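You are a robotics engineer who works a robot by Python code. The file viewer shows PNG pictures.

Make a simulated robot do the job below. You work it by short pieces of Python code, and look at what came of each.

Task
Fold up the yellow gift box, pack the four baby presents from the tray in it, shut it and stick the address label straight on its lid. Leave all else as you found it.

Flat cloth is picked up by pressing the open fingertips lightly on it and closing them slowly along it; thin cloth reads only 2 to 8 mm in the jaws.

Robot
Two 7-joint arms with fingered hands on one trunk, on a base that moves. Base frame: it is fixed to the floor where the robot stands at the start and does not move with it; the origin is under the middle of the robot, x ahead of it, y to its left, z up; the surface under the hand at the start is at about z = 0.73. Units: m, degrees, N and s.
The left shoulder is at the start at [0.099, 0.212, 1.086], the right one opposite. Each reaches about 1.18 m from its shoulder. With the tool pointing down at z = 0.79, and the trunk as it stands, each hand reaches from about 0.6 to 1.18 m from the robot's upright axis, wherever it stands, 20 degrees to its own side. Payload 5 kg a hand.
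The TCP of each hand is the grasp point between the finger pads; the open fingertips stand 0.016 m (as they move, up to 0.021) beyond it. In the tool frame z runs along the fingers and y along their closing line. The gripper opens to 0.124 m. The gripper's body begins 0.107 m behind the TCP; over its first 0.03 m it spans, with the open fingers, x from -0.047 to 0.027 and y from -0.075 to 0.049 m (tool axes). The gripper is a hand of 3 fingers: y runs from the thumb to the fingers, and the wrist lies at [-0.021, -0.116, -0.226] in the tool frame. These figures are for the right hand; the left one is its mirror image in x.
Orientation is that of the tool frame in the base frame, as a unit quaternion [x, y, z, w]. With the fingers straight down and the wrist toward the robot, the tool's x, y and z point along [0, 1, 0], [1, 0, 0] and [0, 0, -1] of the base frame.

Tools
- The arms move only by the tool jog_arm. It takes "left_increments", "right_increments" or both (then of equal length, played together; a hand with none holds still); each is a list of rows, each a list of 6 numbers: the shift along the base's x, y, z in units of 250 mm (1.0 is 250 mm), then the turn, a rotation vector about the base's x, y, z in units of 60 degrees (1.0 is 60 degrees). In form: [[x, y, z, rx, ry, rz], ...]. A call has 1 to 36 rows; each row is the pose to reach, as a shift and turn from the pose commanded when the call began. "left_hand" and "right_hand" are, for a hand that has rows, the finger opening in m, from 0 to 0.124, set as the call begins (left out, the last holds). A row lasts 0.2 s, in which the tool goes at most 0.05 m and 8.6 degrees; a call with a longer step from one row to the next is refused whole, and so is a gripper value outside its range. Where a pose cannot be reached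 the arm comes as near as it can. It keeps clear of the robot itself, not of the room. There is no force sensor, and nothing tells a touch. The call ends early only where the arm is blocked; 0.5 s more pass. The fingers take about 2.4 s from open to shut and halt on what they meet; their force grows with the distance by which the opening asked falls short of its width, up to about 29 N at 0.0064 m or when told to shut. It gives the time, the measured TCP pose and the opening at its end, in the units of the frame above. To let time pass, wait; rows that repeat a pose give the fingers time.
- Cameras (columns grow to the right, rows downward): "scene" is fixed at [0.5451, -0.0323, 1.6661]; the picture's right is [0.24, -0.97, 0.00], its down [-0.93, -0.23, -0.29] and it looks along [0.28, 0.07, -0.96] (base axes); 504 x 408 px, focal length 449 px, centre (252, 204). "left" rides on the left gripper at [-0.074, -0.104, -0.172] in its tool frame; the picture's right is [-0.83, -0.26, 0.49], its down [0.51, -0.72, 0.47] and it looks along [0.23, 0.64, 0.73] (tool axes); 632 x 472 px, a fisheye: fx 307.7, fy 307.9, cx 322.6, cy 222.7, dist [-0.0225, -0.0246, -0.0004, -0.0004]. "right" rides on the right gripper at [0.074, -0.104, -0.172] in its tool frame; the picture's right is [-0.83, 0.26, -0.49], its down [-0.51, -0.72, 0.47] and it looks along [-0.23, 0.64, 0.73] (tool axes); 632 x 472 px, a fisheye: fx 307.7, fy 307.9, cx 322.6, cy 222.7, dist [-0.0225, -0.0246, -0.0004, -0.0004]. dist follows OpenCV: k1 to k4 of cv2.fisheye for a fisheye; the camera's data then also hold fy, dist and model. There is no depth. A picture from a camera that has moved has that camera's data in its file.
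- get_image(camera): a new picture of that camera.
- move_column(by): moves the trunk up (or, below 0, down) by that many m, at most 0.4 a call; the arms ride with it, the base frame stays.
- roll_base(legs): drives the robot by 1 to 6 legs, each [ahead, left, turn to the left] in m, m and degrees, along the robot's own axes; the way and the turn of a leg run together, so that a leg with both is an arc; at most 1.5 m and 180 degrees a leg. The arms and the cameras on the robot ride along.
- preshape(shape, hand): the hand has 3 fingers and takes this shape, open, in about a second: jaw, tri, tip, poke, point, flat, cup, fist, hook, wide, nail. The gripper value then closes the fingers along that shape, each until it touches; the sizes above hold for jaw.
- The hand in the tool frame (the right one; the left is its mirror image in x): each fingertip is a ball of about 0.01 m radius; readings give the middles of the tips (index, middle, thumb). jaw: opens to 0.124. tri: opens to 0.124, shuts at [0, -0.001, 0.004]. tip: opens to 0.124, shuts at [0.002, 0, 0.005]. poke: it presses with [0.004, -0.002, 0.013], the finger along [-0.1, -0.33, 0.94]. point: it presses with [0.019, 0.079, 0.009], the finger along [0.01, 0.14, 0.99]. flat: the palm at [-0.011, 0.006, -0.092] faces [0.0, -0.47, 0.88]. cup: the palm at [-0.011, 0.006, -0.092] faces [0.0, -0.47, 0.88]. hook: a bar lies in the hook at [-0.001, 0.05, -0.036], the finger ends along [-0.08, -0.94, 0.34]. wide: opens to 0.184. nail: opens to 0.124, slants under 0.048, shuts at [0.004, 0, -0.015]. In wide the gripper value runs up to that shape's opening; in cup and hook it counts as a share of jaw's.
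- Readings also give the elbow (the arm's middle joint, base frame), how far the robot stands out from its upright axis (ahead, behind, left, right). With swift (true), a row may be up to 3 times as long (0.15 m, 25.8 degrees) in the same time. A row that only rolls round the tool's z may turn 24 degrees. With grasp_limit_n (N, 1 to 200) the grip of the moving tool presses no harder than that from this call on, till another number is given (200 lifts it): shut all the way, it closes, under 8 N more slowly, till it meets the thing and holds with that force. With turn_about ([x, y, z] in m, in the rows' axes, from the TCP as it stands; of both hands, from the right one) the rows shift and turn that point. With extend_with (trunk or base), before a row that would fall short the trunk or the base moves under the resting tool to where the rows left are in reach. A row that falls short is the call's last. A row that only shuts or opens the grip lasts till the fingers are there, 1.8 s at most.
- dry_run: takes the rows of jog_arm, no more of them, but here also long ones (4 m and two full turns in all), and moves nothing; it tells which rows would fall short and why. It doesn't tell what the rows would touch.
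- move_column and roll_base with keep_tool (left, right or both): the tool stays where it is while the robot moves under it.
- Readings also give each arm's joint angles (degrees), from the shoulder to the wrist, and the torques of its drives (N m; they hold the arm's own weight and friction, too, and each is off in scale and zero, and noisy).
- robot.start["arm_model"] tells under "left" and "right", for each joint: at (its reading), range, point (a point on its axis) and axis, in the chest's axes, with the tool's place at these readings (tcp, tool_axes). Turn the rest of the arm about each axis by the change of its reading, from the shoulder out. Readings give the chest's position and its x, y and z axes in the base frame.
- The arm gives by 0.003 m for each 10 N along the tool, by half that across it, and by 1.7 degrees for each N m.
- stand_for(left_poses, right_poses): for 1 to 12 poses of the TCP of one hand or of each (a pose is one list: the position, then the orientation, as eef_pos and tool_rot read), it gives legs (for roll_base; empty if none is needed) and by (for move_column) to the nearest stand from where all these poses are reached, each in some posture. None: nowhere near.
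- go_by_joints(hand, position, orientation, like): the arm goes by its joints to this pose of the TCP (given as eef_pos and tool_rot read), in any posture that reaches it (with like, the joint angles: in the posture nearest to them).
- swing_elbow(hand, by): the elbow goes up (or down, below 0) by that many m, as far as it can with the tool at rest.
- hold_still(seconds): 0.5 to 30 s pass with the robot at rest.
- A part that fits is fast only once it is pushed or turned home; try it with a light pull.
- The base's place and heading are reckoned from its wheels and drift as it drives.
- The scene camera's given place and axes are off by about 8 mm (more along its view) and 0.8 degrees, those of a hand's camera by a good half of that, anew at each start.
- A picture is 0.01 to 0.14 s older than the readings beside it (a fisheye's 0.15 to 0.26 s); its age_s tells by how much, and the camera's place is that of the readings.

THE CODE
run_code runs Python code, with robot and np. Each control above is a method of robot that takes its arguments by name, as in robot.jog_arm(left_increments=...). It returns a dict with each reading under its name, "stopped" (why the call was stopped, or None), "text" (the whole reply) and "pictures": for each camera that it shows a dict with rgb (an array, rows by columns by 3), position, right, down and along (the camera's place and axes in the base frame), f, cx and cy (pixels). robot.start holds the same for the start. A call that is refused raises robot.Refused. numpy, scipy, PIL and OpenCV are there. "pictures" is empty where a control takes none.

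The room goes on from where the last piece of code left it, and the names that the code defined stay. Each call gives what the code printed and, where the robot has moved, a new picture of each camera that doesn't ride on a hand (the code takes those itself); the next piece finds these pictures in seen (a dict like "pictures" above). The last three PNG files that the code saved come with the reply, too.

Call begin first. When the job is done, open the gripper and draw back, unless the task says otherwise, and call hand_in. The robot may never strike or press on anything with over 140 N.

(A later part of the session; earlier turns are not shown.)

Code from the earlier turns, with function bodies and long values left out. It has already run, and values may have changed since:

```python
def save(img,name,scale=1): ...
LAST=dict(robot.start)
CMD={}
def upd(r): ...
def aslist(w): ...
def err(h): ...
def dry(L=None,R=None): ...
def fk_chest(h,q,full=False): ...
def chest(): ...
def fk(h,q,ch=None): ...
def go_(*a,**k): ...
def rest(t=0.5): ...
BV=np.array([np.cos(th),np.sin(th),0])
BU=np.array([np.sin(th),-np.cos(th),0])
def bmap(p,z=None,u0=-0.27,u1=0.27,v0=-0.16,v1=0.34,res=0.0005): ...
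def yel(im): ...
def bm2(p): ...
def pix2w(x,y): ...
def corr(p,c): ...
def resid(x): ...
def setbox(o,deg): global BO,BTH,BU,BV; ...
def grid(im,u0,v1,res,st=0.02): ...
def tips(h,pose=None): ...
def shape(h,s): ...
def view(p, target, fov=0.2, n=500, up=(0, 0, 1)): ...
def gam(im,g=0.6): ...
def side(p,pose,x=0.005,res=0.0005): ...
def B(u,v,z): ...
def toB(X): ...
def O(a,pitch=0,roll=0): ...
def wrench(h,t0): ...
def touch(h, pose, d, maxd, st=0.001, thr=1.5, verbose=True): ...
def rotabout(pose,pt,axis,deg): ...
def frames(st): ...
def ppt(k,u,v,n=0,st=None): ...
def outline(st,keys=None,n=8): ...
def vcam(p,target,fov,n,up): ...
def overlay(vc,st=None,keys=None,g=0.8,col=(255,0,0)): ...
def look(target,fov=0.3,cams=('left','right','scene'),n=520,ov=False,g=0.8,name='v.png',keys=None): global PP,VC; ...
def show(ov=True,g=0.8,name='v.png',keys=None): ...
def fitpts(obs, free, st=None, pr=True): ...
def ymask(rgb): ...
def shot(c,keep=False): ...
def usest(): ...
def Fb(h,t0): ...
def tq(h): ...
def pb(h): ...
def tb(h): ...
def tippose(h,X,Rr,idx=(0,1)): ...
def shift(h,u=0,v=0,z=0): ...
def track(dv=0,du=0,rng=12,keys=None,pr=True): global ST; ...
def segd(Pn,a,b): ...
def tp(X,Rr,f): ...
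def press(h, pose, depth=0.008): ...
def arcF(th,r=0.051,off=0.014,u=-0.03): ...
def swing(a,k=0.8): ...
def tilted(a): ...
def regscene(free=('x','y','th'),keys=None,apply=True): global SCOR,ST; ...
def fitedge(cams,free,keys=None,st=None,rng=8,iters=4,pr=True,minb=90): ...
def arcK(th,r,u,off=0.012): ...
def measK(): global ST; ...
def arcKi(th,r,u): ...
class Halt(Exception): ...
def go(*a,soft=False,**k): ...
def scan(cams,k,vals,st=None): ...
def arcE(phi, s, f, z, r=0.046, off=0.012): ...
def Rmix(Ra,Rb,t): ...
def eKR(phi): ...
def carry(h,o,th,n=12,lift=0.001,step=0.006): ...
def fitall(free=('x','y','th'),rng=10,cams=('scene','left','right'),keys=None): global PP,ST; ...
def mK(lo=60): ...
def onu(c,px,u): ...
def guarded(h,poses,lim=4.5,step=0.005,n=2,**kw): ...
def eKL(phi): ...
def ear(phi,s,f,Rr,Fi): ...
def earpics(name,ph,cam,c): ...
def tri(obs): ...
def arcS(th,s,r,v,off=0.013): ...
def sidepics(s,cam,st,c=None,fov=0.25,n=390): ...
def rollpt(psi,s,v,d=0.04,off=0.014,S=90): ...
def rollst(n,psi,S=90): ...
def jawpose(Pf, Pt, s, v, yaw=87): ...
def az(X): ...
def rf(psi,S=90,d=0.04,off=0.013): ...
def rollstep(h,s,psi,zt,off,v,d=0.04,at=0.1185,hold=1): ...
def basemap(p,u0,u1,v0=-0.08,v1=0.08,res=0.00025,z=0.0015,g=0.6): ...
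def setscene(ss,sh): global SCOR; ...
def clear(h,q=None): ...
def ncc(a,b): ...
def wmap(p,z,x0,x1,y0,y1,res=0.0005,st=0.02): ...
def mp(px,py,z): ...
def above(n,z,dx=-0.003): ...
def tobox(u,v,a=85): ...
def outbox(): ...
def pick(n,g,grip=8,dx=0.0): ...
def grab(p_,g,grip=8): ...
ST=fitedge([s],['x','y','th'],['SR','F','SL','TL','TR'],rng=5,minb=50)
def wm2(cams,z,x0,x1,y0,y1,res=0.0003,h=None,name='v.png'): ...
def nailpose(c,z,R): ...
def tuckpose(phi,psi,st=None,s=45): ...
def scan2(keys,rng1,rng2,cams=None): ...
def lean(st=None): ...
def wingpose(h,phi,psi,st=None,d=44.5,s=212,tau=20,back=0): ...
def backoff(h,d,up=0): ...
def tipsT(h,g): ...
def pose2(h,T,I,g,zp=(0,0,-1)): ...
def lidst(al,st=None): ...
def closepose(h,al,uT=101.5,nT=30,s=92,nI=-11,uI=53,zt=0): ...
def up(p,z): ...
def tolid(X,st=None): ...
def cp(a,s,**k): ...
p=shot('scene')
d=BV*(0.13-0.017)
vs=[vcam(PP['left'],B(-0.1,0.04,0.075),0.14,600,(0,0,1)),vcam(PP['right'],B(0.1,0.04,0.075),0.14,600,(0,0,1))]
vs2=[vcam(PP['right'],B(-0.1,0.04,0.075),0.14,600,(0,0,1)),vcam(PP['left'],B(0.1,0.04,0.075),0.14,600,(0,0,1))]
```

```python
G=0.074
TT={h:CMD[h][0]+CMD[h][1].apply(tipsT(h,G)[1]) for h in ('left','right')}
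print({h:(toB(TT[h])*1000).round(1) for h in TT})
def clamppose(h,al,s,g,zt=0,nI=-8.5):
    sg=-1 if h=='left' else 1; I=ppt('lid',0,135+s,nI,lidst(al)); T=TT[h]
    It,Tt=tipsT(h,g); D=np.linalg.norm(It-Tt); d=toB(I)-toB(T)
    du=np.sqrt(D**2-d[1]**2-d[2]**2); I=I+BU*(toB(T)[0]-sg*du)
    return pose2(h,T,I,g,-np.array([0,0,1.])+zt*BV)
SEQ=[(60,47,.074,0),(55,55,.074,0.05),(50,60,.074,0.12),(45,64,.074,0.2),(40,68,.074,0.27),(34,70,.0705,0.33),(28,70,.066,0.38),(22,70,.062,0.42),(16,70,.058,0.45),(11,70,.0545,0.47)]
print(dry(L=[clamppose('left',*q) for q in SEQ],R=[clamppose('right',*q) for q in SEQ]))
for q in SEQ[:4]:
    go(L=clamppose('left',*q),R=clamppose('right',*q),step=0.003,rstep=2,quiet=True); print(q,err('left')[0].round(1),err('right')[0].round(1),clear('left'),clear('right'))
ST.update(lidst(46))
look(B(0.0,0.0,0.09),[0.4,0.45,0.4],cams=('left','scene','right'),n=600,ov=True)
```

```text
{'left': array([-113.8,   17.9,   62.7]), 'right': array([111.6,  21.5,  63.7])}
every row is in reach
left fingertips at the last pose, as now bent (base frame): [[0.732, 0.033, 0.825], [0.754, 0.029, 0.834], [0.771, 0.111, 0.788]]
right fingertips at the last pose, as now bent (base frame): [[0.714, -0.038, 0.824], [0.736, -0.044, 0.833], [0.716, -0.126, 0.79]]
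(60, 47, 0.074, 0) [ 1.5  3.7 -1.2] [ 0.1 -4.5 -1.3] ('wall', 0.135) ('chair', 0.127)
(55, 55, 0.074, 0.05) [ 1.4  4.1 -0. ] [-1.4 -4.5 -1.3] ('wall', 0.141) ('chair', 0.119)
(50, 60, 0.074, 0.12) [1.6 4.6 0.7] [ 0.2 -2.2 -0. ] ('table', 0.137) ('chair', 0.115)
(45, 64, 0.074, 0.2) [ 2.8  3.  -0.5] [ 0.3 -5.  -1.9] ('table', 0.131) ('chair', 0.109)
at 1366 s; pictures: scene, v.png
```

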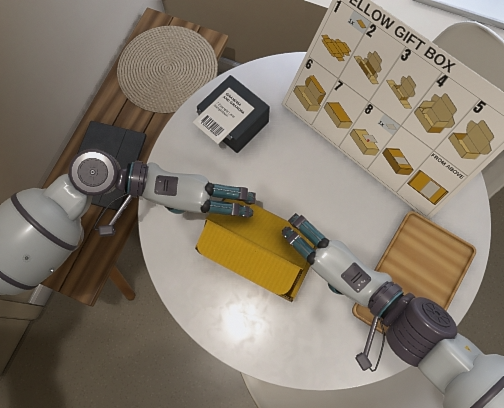

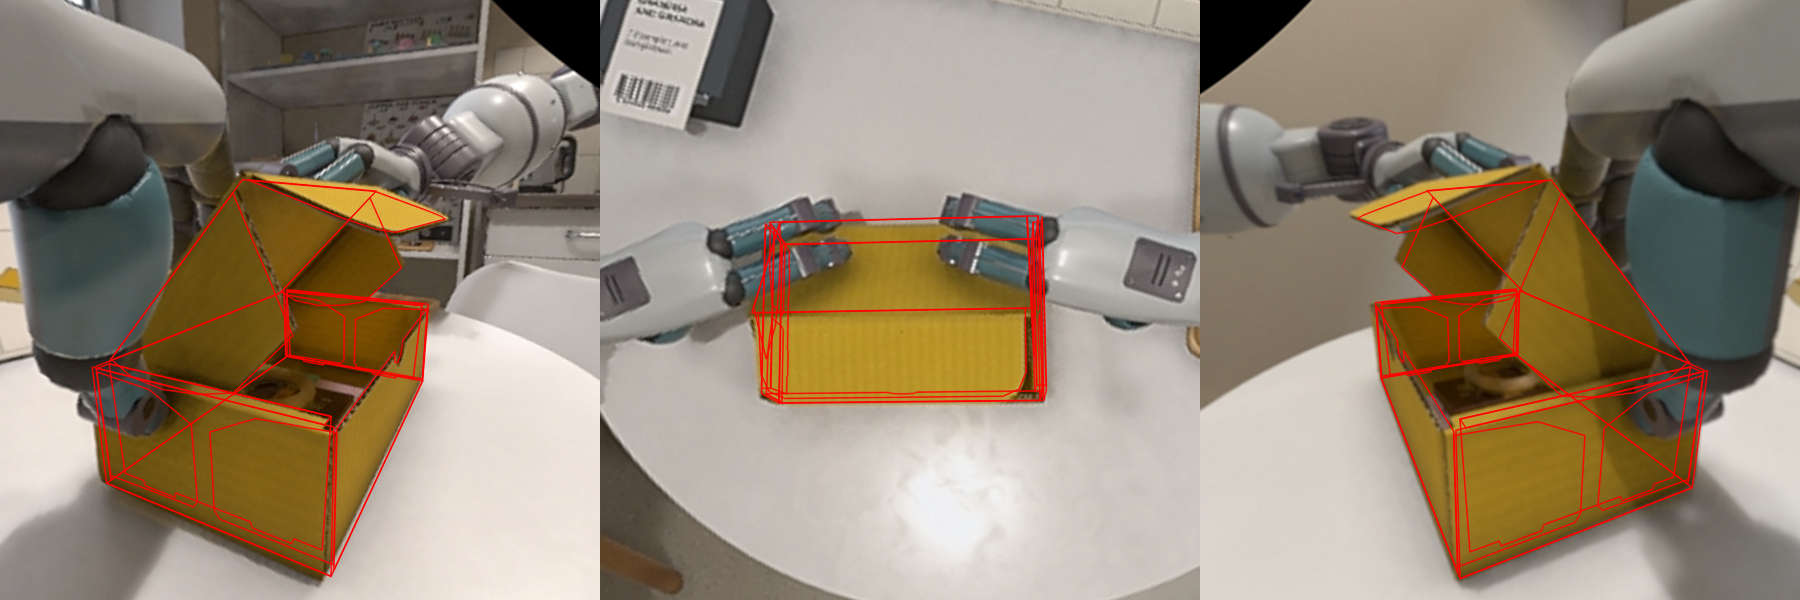

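```python
for q in SEQ[4:7]:
    go(L=clamppose('left',*q),R=clamppose('right',*q),lh=q[2],rh=q[2],step=0.003,rstep=2,quiet=True); print(q,err('left')[0].round(1),err('right')[0].round(1),clear('left'),clear('right'))
ST.update(lidst(30))
look(B(0.0,0.0,0.08),[0.4,0.45,0.4],cams=('left','scene','right'),n=600,ov=False)
print(tb('left'),tb('right'))
```

```text
(40, 68, 0.074, 0.27) [1.7 3.5 0.3] [ 0.6 -3.7 -0.4] ('table', 0.124) ('chair', 0.113)
(34, 70, 0.0705, 0.33) [1.2 1.6 1. ] [ 1.8 -2.4 -0.1] ('table', 0.118) ('chair', 0.116)
(28, 70, 0.066, 0.38) [0.9 1.6 1.1] [ 0.4 -1.4  1.3] ('table', 0.119) ('table', 0.119)
[[ -41.4   11.4  111.1]
 [ -47.2   34.   119. ]
 [-118.6   18.1   63. ]] [[ 38.1  10.9 111.3]
 [ 41.9  34.2 119.1]
 [118.4  23.   63. ]]
at 1369 s; pictures: scene, v.png
```

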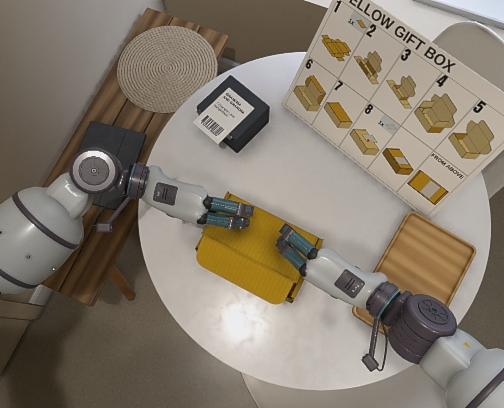

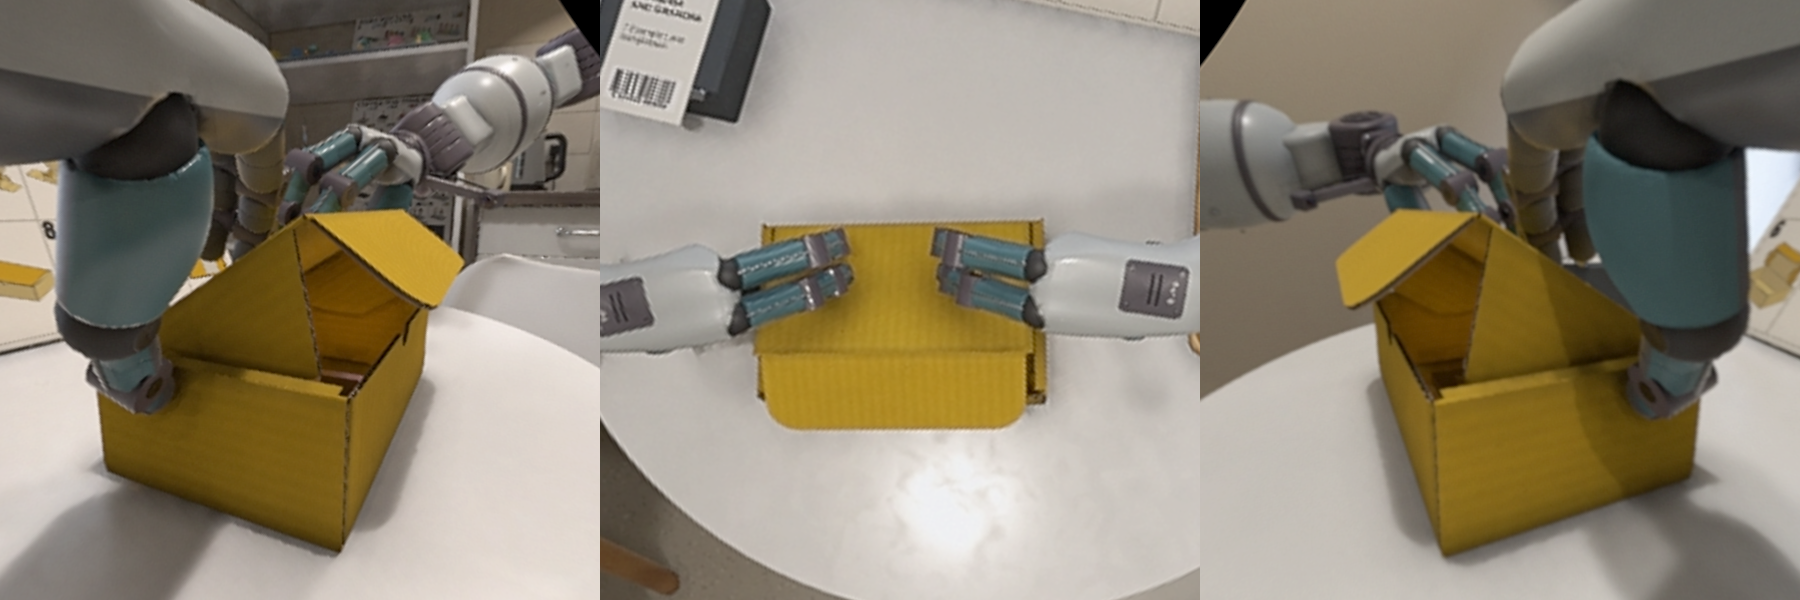

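```python
for q in SEQ[7:9]:
    go(L=clamppose('left',*q),R=clamppose('right',*q),lh=q[2],rh=q[2],step=0.003,rstep=2,quiet=True); print(q,err('left')[0].round(1),err('right')[0].round(1))
rest(1.0)
ST.update(lidst(18))
look(B(0.0,0.0,0.08),[0.4,0.45,0.4],cams=('left','scene','right'),n=600,ov=False,name='w.png')
st=fitedge([PP[c] for c in PP],['x','y','th','lid','tuck'],rng=7,iters=6,minb=40)
for q in [SEQ[7],SEQ[6],SEQ[5],SEQ[4],SEQ[3]]:
    go(L=clamppose('left',*q),R=clamppose('right',*q),lh=q[2],rh=q[2],step=0.004,rstep=2,quiet=True)
ST.update(lidst(35))
look(B(0.0,0.0,0.08),[0.4,0.45,0.4],cams=('left','scene','right'),n=600,ov=False)
print(scan([PP[c] for c in PP],'lid',np.arange(35,80,1.0)))
```

```text
(22, 70, 0.062, 0.42) [0.4 1.  1.9] [ 0.9 -1.2  1.3]
(16, 70, 0.058, 0.45) [1.1 0.6 1.5] [ 0.6 -1.4  0.5]
{'x': 0.7157, 'y': -0.002, 'th': -13.7243, 'lid': 72.2287, 'tuck': 68.625} n 403 mad 0.43
54.0
at 1377 s; pictures: scene, w.png, v.png
```

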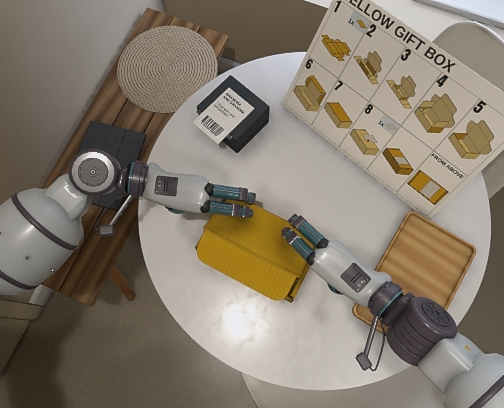

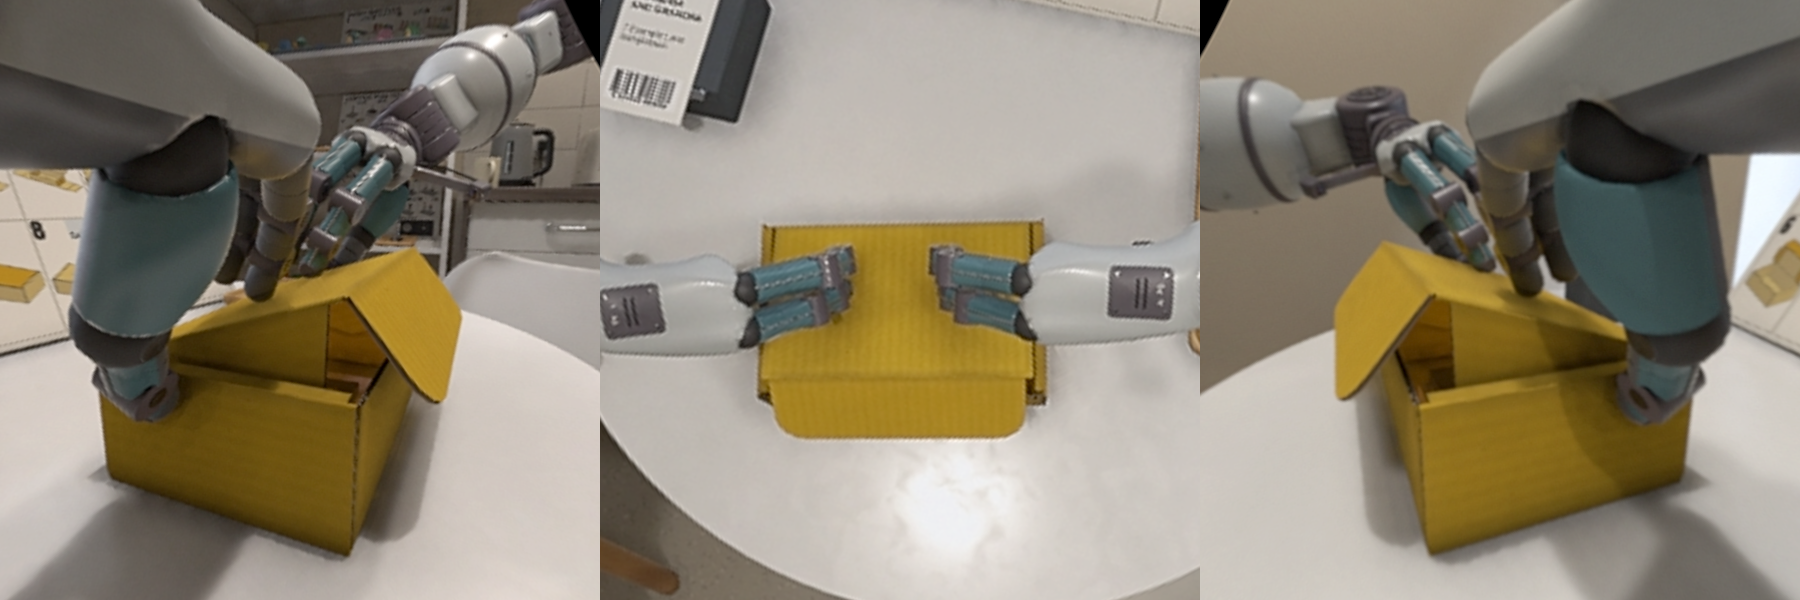

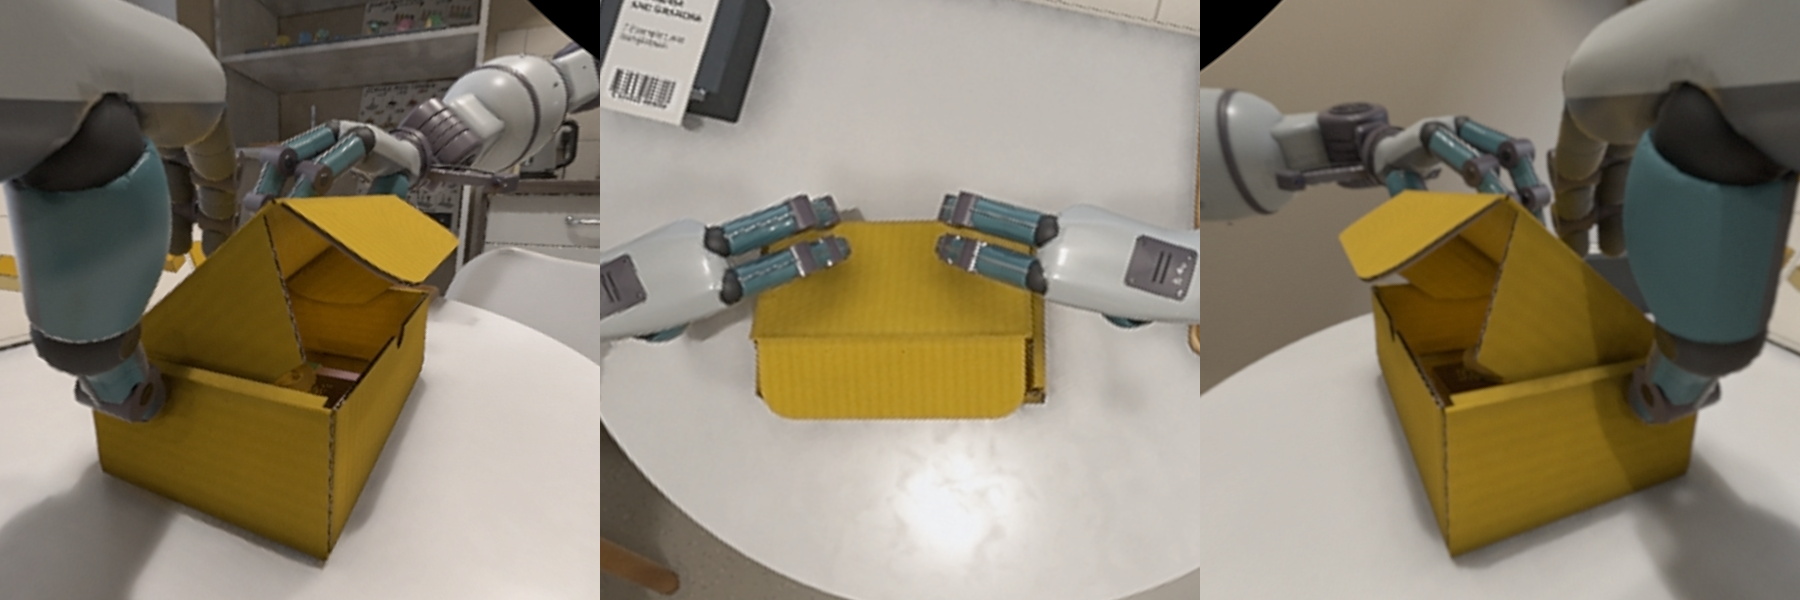

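```python
ST.update(st); ST.update(lid=54,tuck=66,wL=90,wR=90); usest()
go(L=shift('left',u=-0.015,z=0.003),R=shift('right',u=0.015,z=0.003),step=0.004,quiet=True)
go(L=shift('left',u=-0.05,z=0.07),R=shift('right',u=0.05,z=0.07),step=0.012,quiet=True)
go(L=[(B(-0.13,-0.06,0.19),O(-45,-20))],R=[(B(0.12,0.08,0.17),O(75,-22))],lh=0.0345,rh=0.002,step=0.02,rstep=5)
fitall(('x','y','th','lid','tuck'),rng=8)
look(B(0.0,0.0,0.08),[0.4,0.45,0.4],cams=('left','scene','right'),n=600,ov=True)
print(LAST['left_fingertips'],LAST['right_fingertips'])
```

```text
l pos [0.6895 0.1374 0.9208] err [ 1.2 -1.2  0.8] [-0.1 -0.   0.1] gap 0.0339 q [ 83  65 -54 117  88 -40 -14] elb [0.3  0.62 1.05]
r pos [ 0.7658 -0.1388  0.899 ] err [ 0.8 -1.3 -1. ] [-0.  -0.   0.3] gap 0.0209 q [ 147   41 -142  100   26   18   69] elb [ 0.4  -0.53  1.31]
NEAR left ('handle', 0.033)
{'x': 0.7171, 'y': -0.0001, 'th': -13.1362, 'lid': 53.0256, 'tuck': 64.795} n 753 mad 0.54
[[-0.0091, 0.027, 0.0045], [0.0155, 0.0276, 0.0051], [0.0, -0.0277, 0.0044]] [[0.0079, 0.0161, 0.0052], [-0.0156, 0.0167, 0.0049], [0.0001, -0.025, 0.0042]]
at 1384 s; pictures: scene, v.png
```

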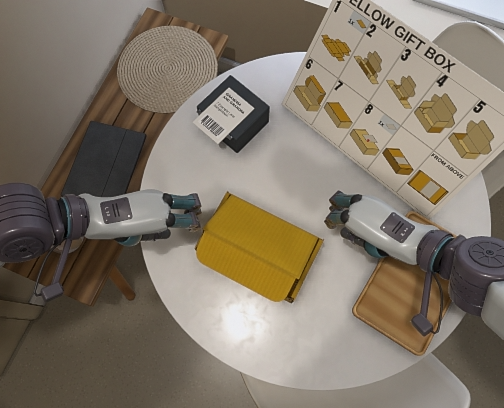

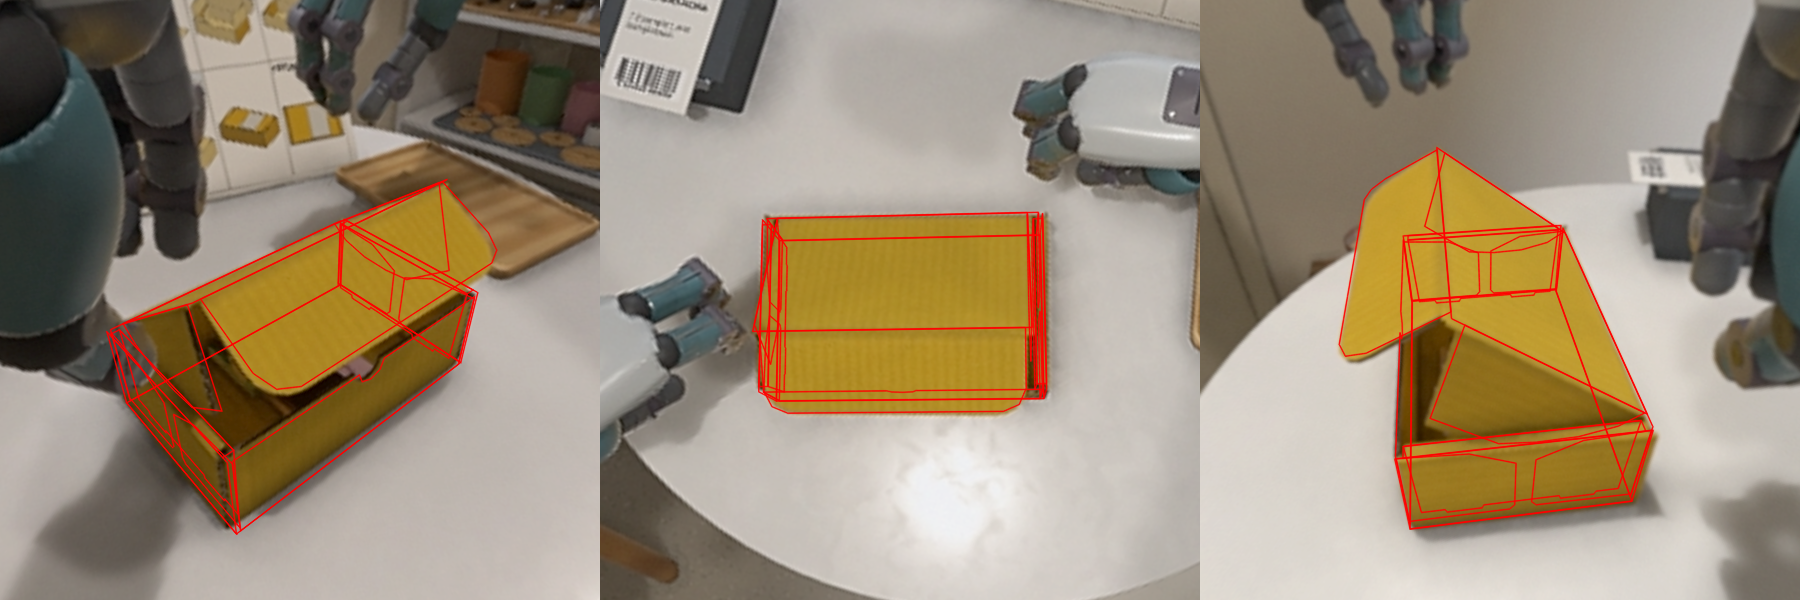

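```python
upd(robot.swing_elbow(hand='right',by=-0.15)); rest(0.6)
fitall(('x','y','th','lid','tuck'),rng=8)
for c in PP: fitedge([PP[c]],['x','y','th','lid'],rng=6,minb=40)
G2=0.0345
def tuckin(al,phi,s_t=34,u0=0,g=G2,off=0):
    st=lidst(al); st['tuck']=phi
    T=ppt('tuck',u0,264+s_t,-10.7-off,st); D=g+0.0206
    ss=np.arange(60,135,0.1); A,o=frames(st)['lid']; Fs=o+np.c_[np.full_like(ss,u0),135+ss,np.full_like(ss,-11-off)]@A.T/1000
    i=np.argmin(np.abs(np.linalg.norm(Fs-T,axis=1)-D)); d=toB(Fs[i])-toB(T); pit=-np.degrees(np.arctan2(d[2],d[1]))
    Rr=O(0,pit); return (T-Rr.apply([0,-g/2-0.0105,0.004]),Rr),ss[i],pit
al1=180-ST['K']-ST['lid']
SEQ2=[(al1,ST['tuck']),(34,72),(32,80),(31,88),(30.5,96),(30,102),(30,106),(27,106),(24,105),(21,103)]
for q in SEQ2:
    p,s_,pit=tuckin(*q); st=lidst(q[0]); st['tuck']=q[1]; print(q,(toB(p[0])*1000).round(1),round(s_),round(pit),'tip',(toB(ppt('tuck',0,325,0,st))*1000).round(1))
p0=tuckin(*SEQ2[0])[0]
print(dry(L=[(B(-0.05,-0.08,0.19),O(-15,-10)),up(p0,0.03)]+[tuckin(*q)[0] for q in SEQ2]))
stop=(B(0.015,0.094,0.05),O(85,-20))
print(dry(R=[(B(0.04,0.11,0.12),O(85,-20)),stop]))
```

```text
{'x': 0.7169, 'y': -0.0016, 'th': -13.2695, 'lid': 52.7323, 'tuck': 64.2799} n 741 mad 0.5
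{'x': 0.7158, 'y': -0.0012, 'th': -14.1246, 'lid': 52.6708} n 293 mad 0.33
{'x': 0.7201, 'y': 0.0004, 'th': -14.2386, 'lid': 55.1028} n 249 mad 0.49
{'x': 0.7166, 'y': -0.0019, 'th': -13.2187, 'lid': 52.4402} n 275 mad 0.29
(np.float64(38.26774445258), np.float64(64.2799286138797)) [ -0.  -40.9 149.8] 113 -4 tip [ -0.  -87.9 122.4]
(34, 72) [  0.  -45.9 138.9] 112 -13 tip [  0.  -86.8 103.9]
(32, 80) [ -0.  -46.9 132.2] 111 -19 tip [  0.  -82.   92.3]
(31, 88) [ -0.  -45.9 127.6] 109 -23 tip [ -0.  -75.6  84.6]
(30.5, 96) [ -0.  -43.6 124. ] 106 -26 tip [ -0.  -68.3  79.3]
(30, 102) [ -0.  -41.4 121.1] 103 -28 tip [ -0.  -62.4  75.8]
(30, 106) [ -0.  -39.5 119.9] 101 -28 tip [ -0.  -58.3  74.6]
(27, 106) [  0.  -42.  114.2] 101 -31 tip [  0.  -58.4  68. ]
(24, 105) [  0.  -44.7 108.6] 101 -34 tip [  0.  -59.2  61.5]
(21, 103) [  0.  -47.7 103.1] 102 -37 tip [ -0.  -60.7  55.1]
every row is in reach
left fingertips at the last pose, as now bent (base frame): [[0.693, -0.005, 0.845], [0.699, 0.019, 0.845], [0.652, 0.014, 0.813]]
every row is in reach
right fingertips at the last pose, as now bent (base frame): [[0.804, -0.03, 0.777], [0.82, -0.04, 0.777], [0.805, -0.043, 0.775]]
at 1387 s; pictures: scene
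```

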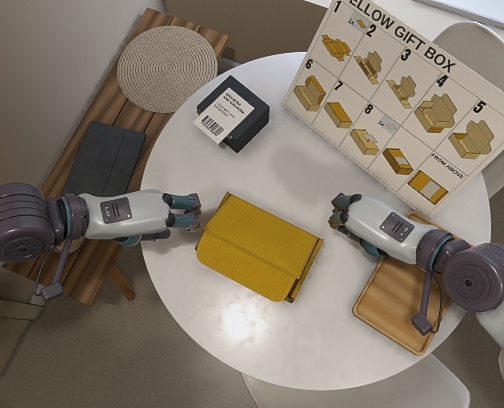

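```python
Rs=O(88,-20)
go(R=[(B(0.04,0.11,0.13),Rs),(B(0.012,0.097,0.08),Rs),(B(0.012,0.095,0.06),Rs)],rh=0.0,grasp_limit_n=20,step=0.015)
go(R=(B(0.012,0.088,0.06),Rs),step=0.003)
go(L=[(B(-0.05,-0.08,0.20),O(-15,-10)),up(p0,0.03),up(p0,0.004)],step=0.012,rstep=4)
print(tb('right'),tb('left'),clear('left'),clear('right'))
look(B(0.0,0.0,0.09),[0.4,0.45,0.4],cams=('left','scene','right'),n=600,ov=True)
```

```text
r pos [ 0.8079 -0.0358  0.7894] err [ 1.3 -0.7 -0.6] [0.  0.2 0.2] gap 0.0003 q [107  36 -93  81 -49  35 116] elb [ 0.44 -0.49  1.07]
r pos [ 0.8007 -0.0339  0.7894] err [ 0.9 -0.4 -0.6] [0.1 0.1 0.2] gap 0.0003 q [107  36 -94  82 -50  34 117] elb [ 0.44 -0.49  1.07]
l pos [0.6781 0.0082 0.883 ] err [ 1.1  0.4 -0.8] [ 0.3  0.1 -0. ] gap 0.0339 q [ 89  39 -63 123  35 -88  60] elb [0.44 0.47 0.98]
[[  5.4  80.8  56.3]
 [  9.6 103.8  57.1]
 [ 17.9  90.3  55.3]] [[  8.5 -12.8 150.2]
 [-16.1 -12.1 149.8]
 [ -0.7 -67.3 146.8]] ('handle', 0.189) ('table', 0.148)
at 1395 s; pictures: scene, v.png
```

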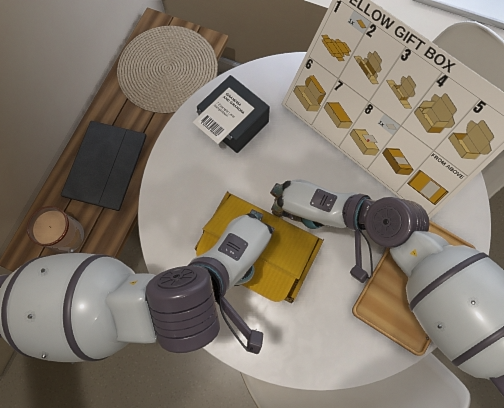

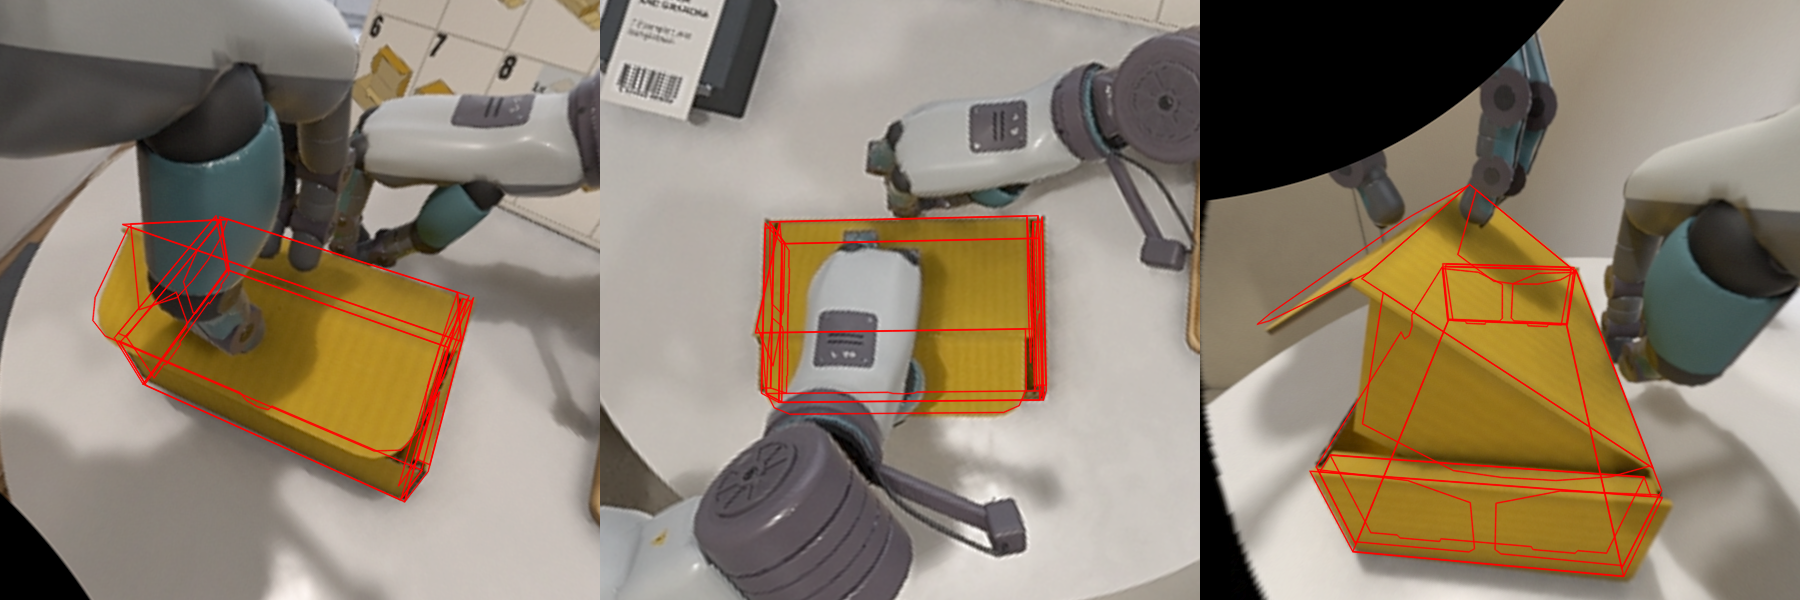

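```python
go(R=shift('right',v=-0.002),quiet=True)
for q in SEQ2[:7]:
    go(L=tuckin(*q)[0],step=0.003,rstep=2.5,quiet=True); print(q,err('left')[0].round(1),err('right')[0].round(1),LAST['left_finger_gap'])
ST.update(lidst(30)); ST['tuck']=104
look(B(0.0,-0.03,0.09),[0.35,0.45,0.35],cams=('left','scene','right'),n=600,ov=True)
save(gam(vcam(PP['right'],B(0.09,-0.05,0.09),0.16,800,(0,0,1))['rgb'],0.7),'w.png')
```

```text
(np.float64(38.26774445258), np.float64(64.2799286138797)) [ 1.1 -0.8  0.5] [ 0.5 -0.2 -0.5] 0.0339
(34, 72) [ 1.  -0.9  1.2] [ 0.4 -0.3 -0.3] 0.0349
(32, 80) [ 0.2  0.2 -0.6] [ 0.4 -0.1 -0.3] 0.0349
(31, 88) [ 0.7 -0.4 -0.4] [ 0.6 -0.3 -0.2] 0.0343
(30.5, 96) [-1.  -0.9 -0. ] [ 0.8 -0.4 -0.3] 0.0347
(30, 102) [-0.6 -0.1  2.5] [-0.  -1.6 -0.7] 0.0342
(30, 106) [-0.7 -0.5  1.7] [ 0.3 -1.8 -0.6] 0.0356
at 1402 s; pictures: scene, v.png, w.png
```

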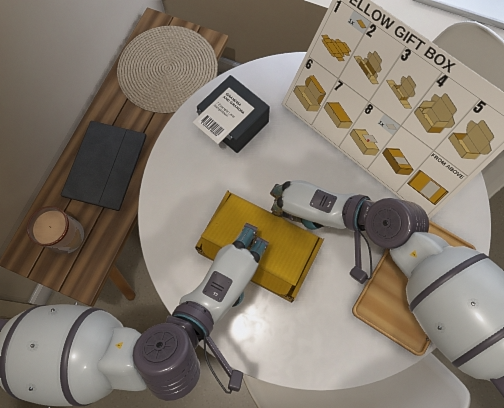

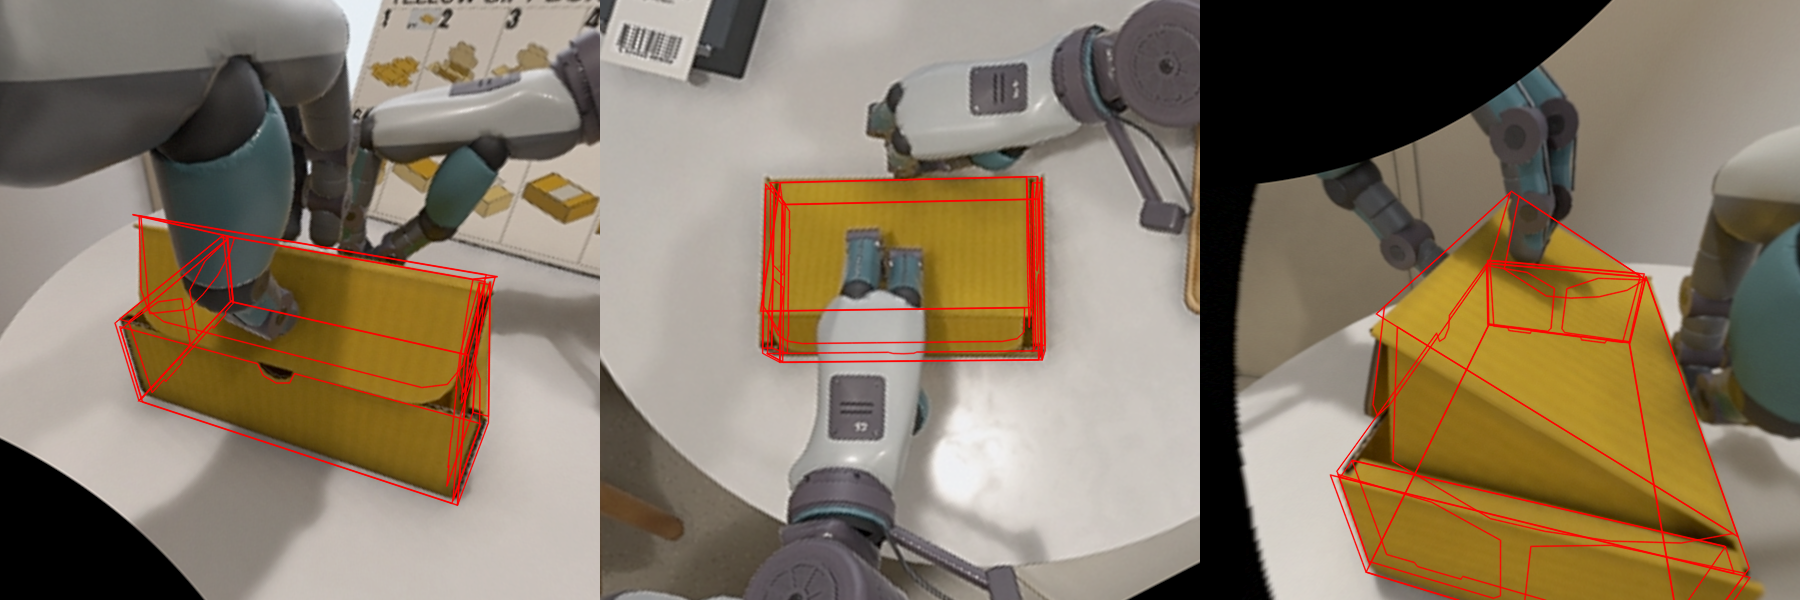

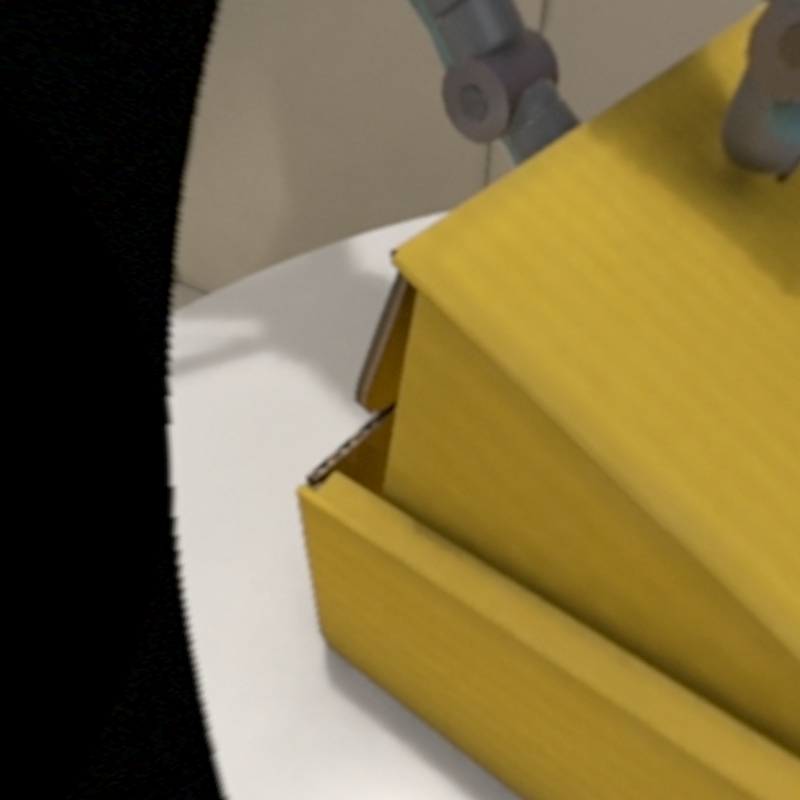

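```python
st=dict(ST); st.update(lid=65,tuck=96)
st=fitedge([PP[c] for c in PP],['x','y','th','lid','tuck'],st=st,rng=5,iters=6,minb=40)
print(toB(ppt('tuck',0,325,0,st))*1000, tb('left'))
go(L=shift('left',z=0.004,v=-0.001),step=0.002,quiet=True)
go(L=shift('left',z=0.007,v=0.002),step=0.002)
ST.update(lidst(31)); ST['tuck']=98
look(B(0.0,-0.03,0.09),[0.35,0.45,0.35],cams=('left','scene','right'),n=600,ov=True)
def tuckview(name='w.png'):
    save(np.hstack([gam(vcam(PP['right'],B(0.09,-0.055,0.085),0.13,700,(0,0,1))['rgb'],0.7),gam(vcam(PP['left'],B(0.05,-0.065,0.07),0.14,700,(0,0,1))['rgb'],0.7)]),name)
tuckview()
```

```text
{'x': 0.7179, 'y': -0.0021, 'th': -14.1059, 'lid': 63.9857, 'tuck': 98.9089} n 613 mad 0.4
[ -0.7379 -64.5262  69.9035] [[  9.8 -14.1 130. ]
 [-14.8 -13.1 129.6]
 [  0.6 -63.2 105.9]]
l pos [0.6797 0.0064 0.8606] err [ 0.3 -0.8 -0.3] [ 0.1  0.2 -0.1] gap 0.0338 q [ 79  44 -68 130   2 -75  69] elb [0.38 0.5  0.94]
at 1404 s; pictures: scene, v.png, w.png
```

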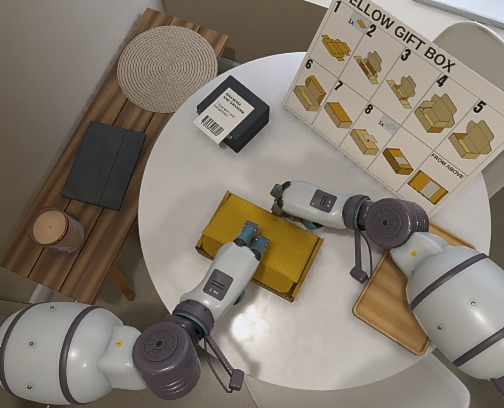

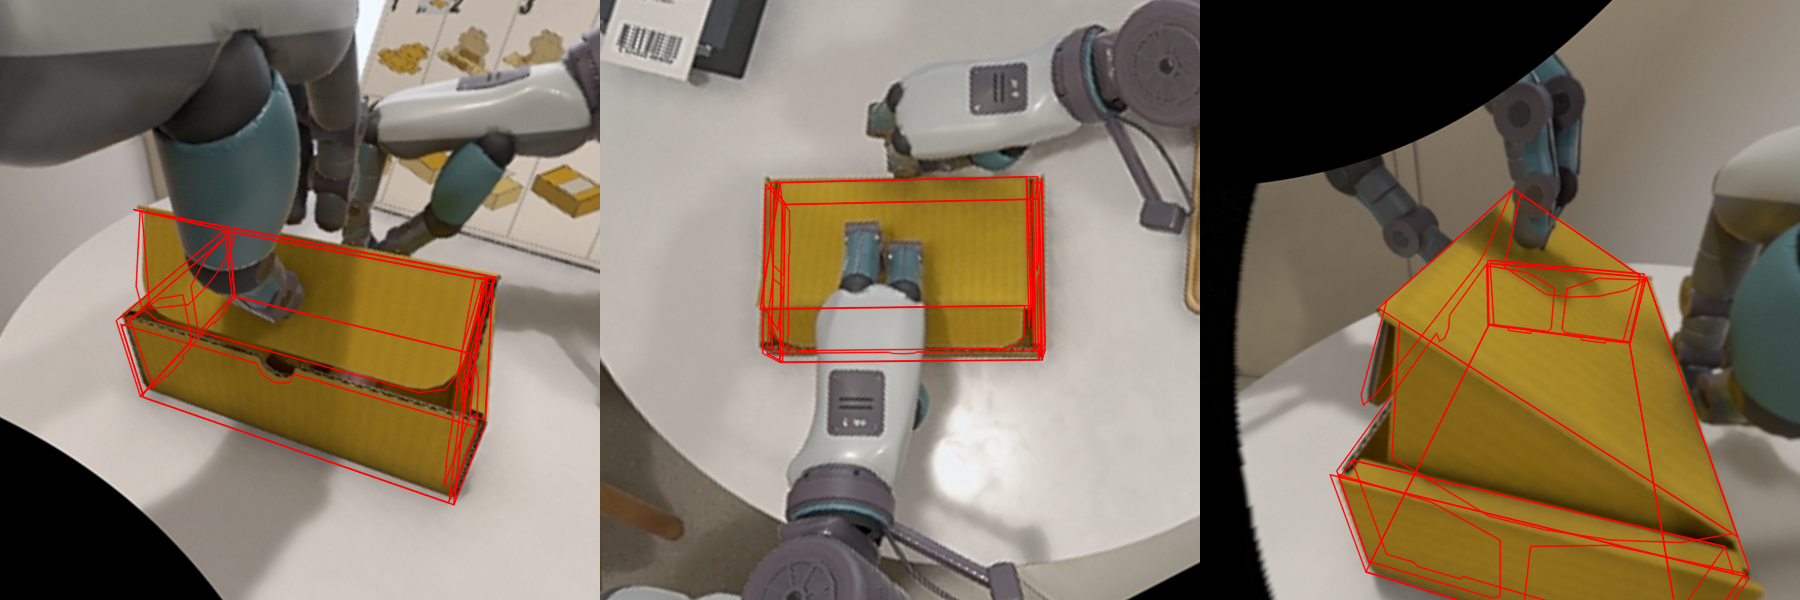

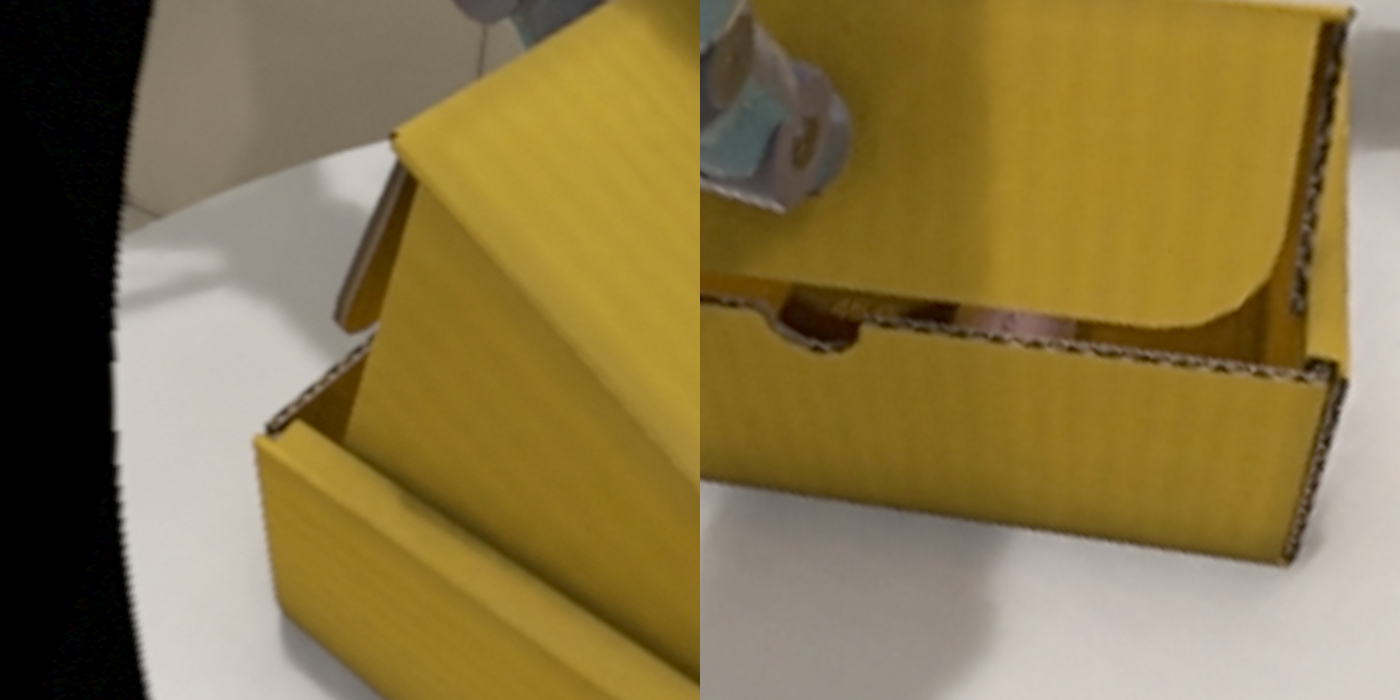

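```python
go(L=shift('left',v=0.004,z=-0.001),step=0.002)
rest(0.5)
look(B(0.0,-0.03,0.09),[0.35,0.45,0.35],cams=('left','scene','right'),n=600,ov=False)
st.update(lid=60,tuck=103)
st=fitedge([PP[c] for c in PP],['x','y','th','lid','tuck'],st=st,rng=5,iters=6,minb=40); ST.update(st); usest()
print(toB(ppt('tuck',0,325,0,st))*1000, tb('left'))
show(True); tuckview()
```

```text
l pos [0.6846 0.0059 0.8604] err [ 1.3 -0.4  0.5] [ 0.1  0.2 -0.1] gap 0.0365 q [ 79  44 -68 130   2 -74  69] elb [0.38 0.5  0.94]
{'x': 0.7179, 'y': -0.0022, 'th': -14.0589, 'lid': 59.2197, 'tuck': 109.7712} n 575 mad 0.37
[  0.     -54.1649  77.5643] [[  9.   -8.2 139. ]
 [-15.6  -7.6 138.8]
 [  0.7 -58.8 114. ]]
at 1405 s; pictures: scene, v.png, w.png
```

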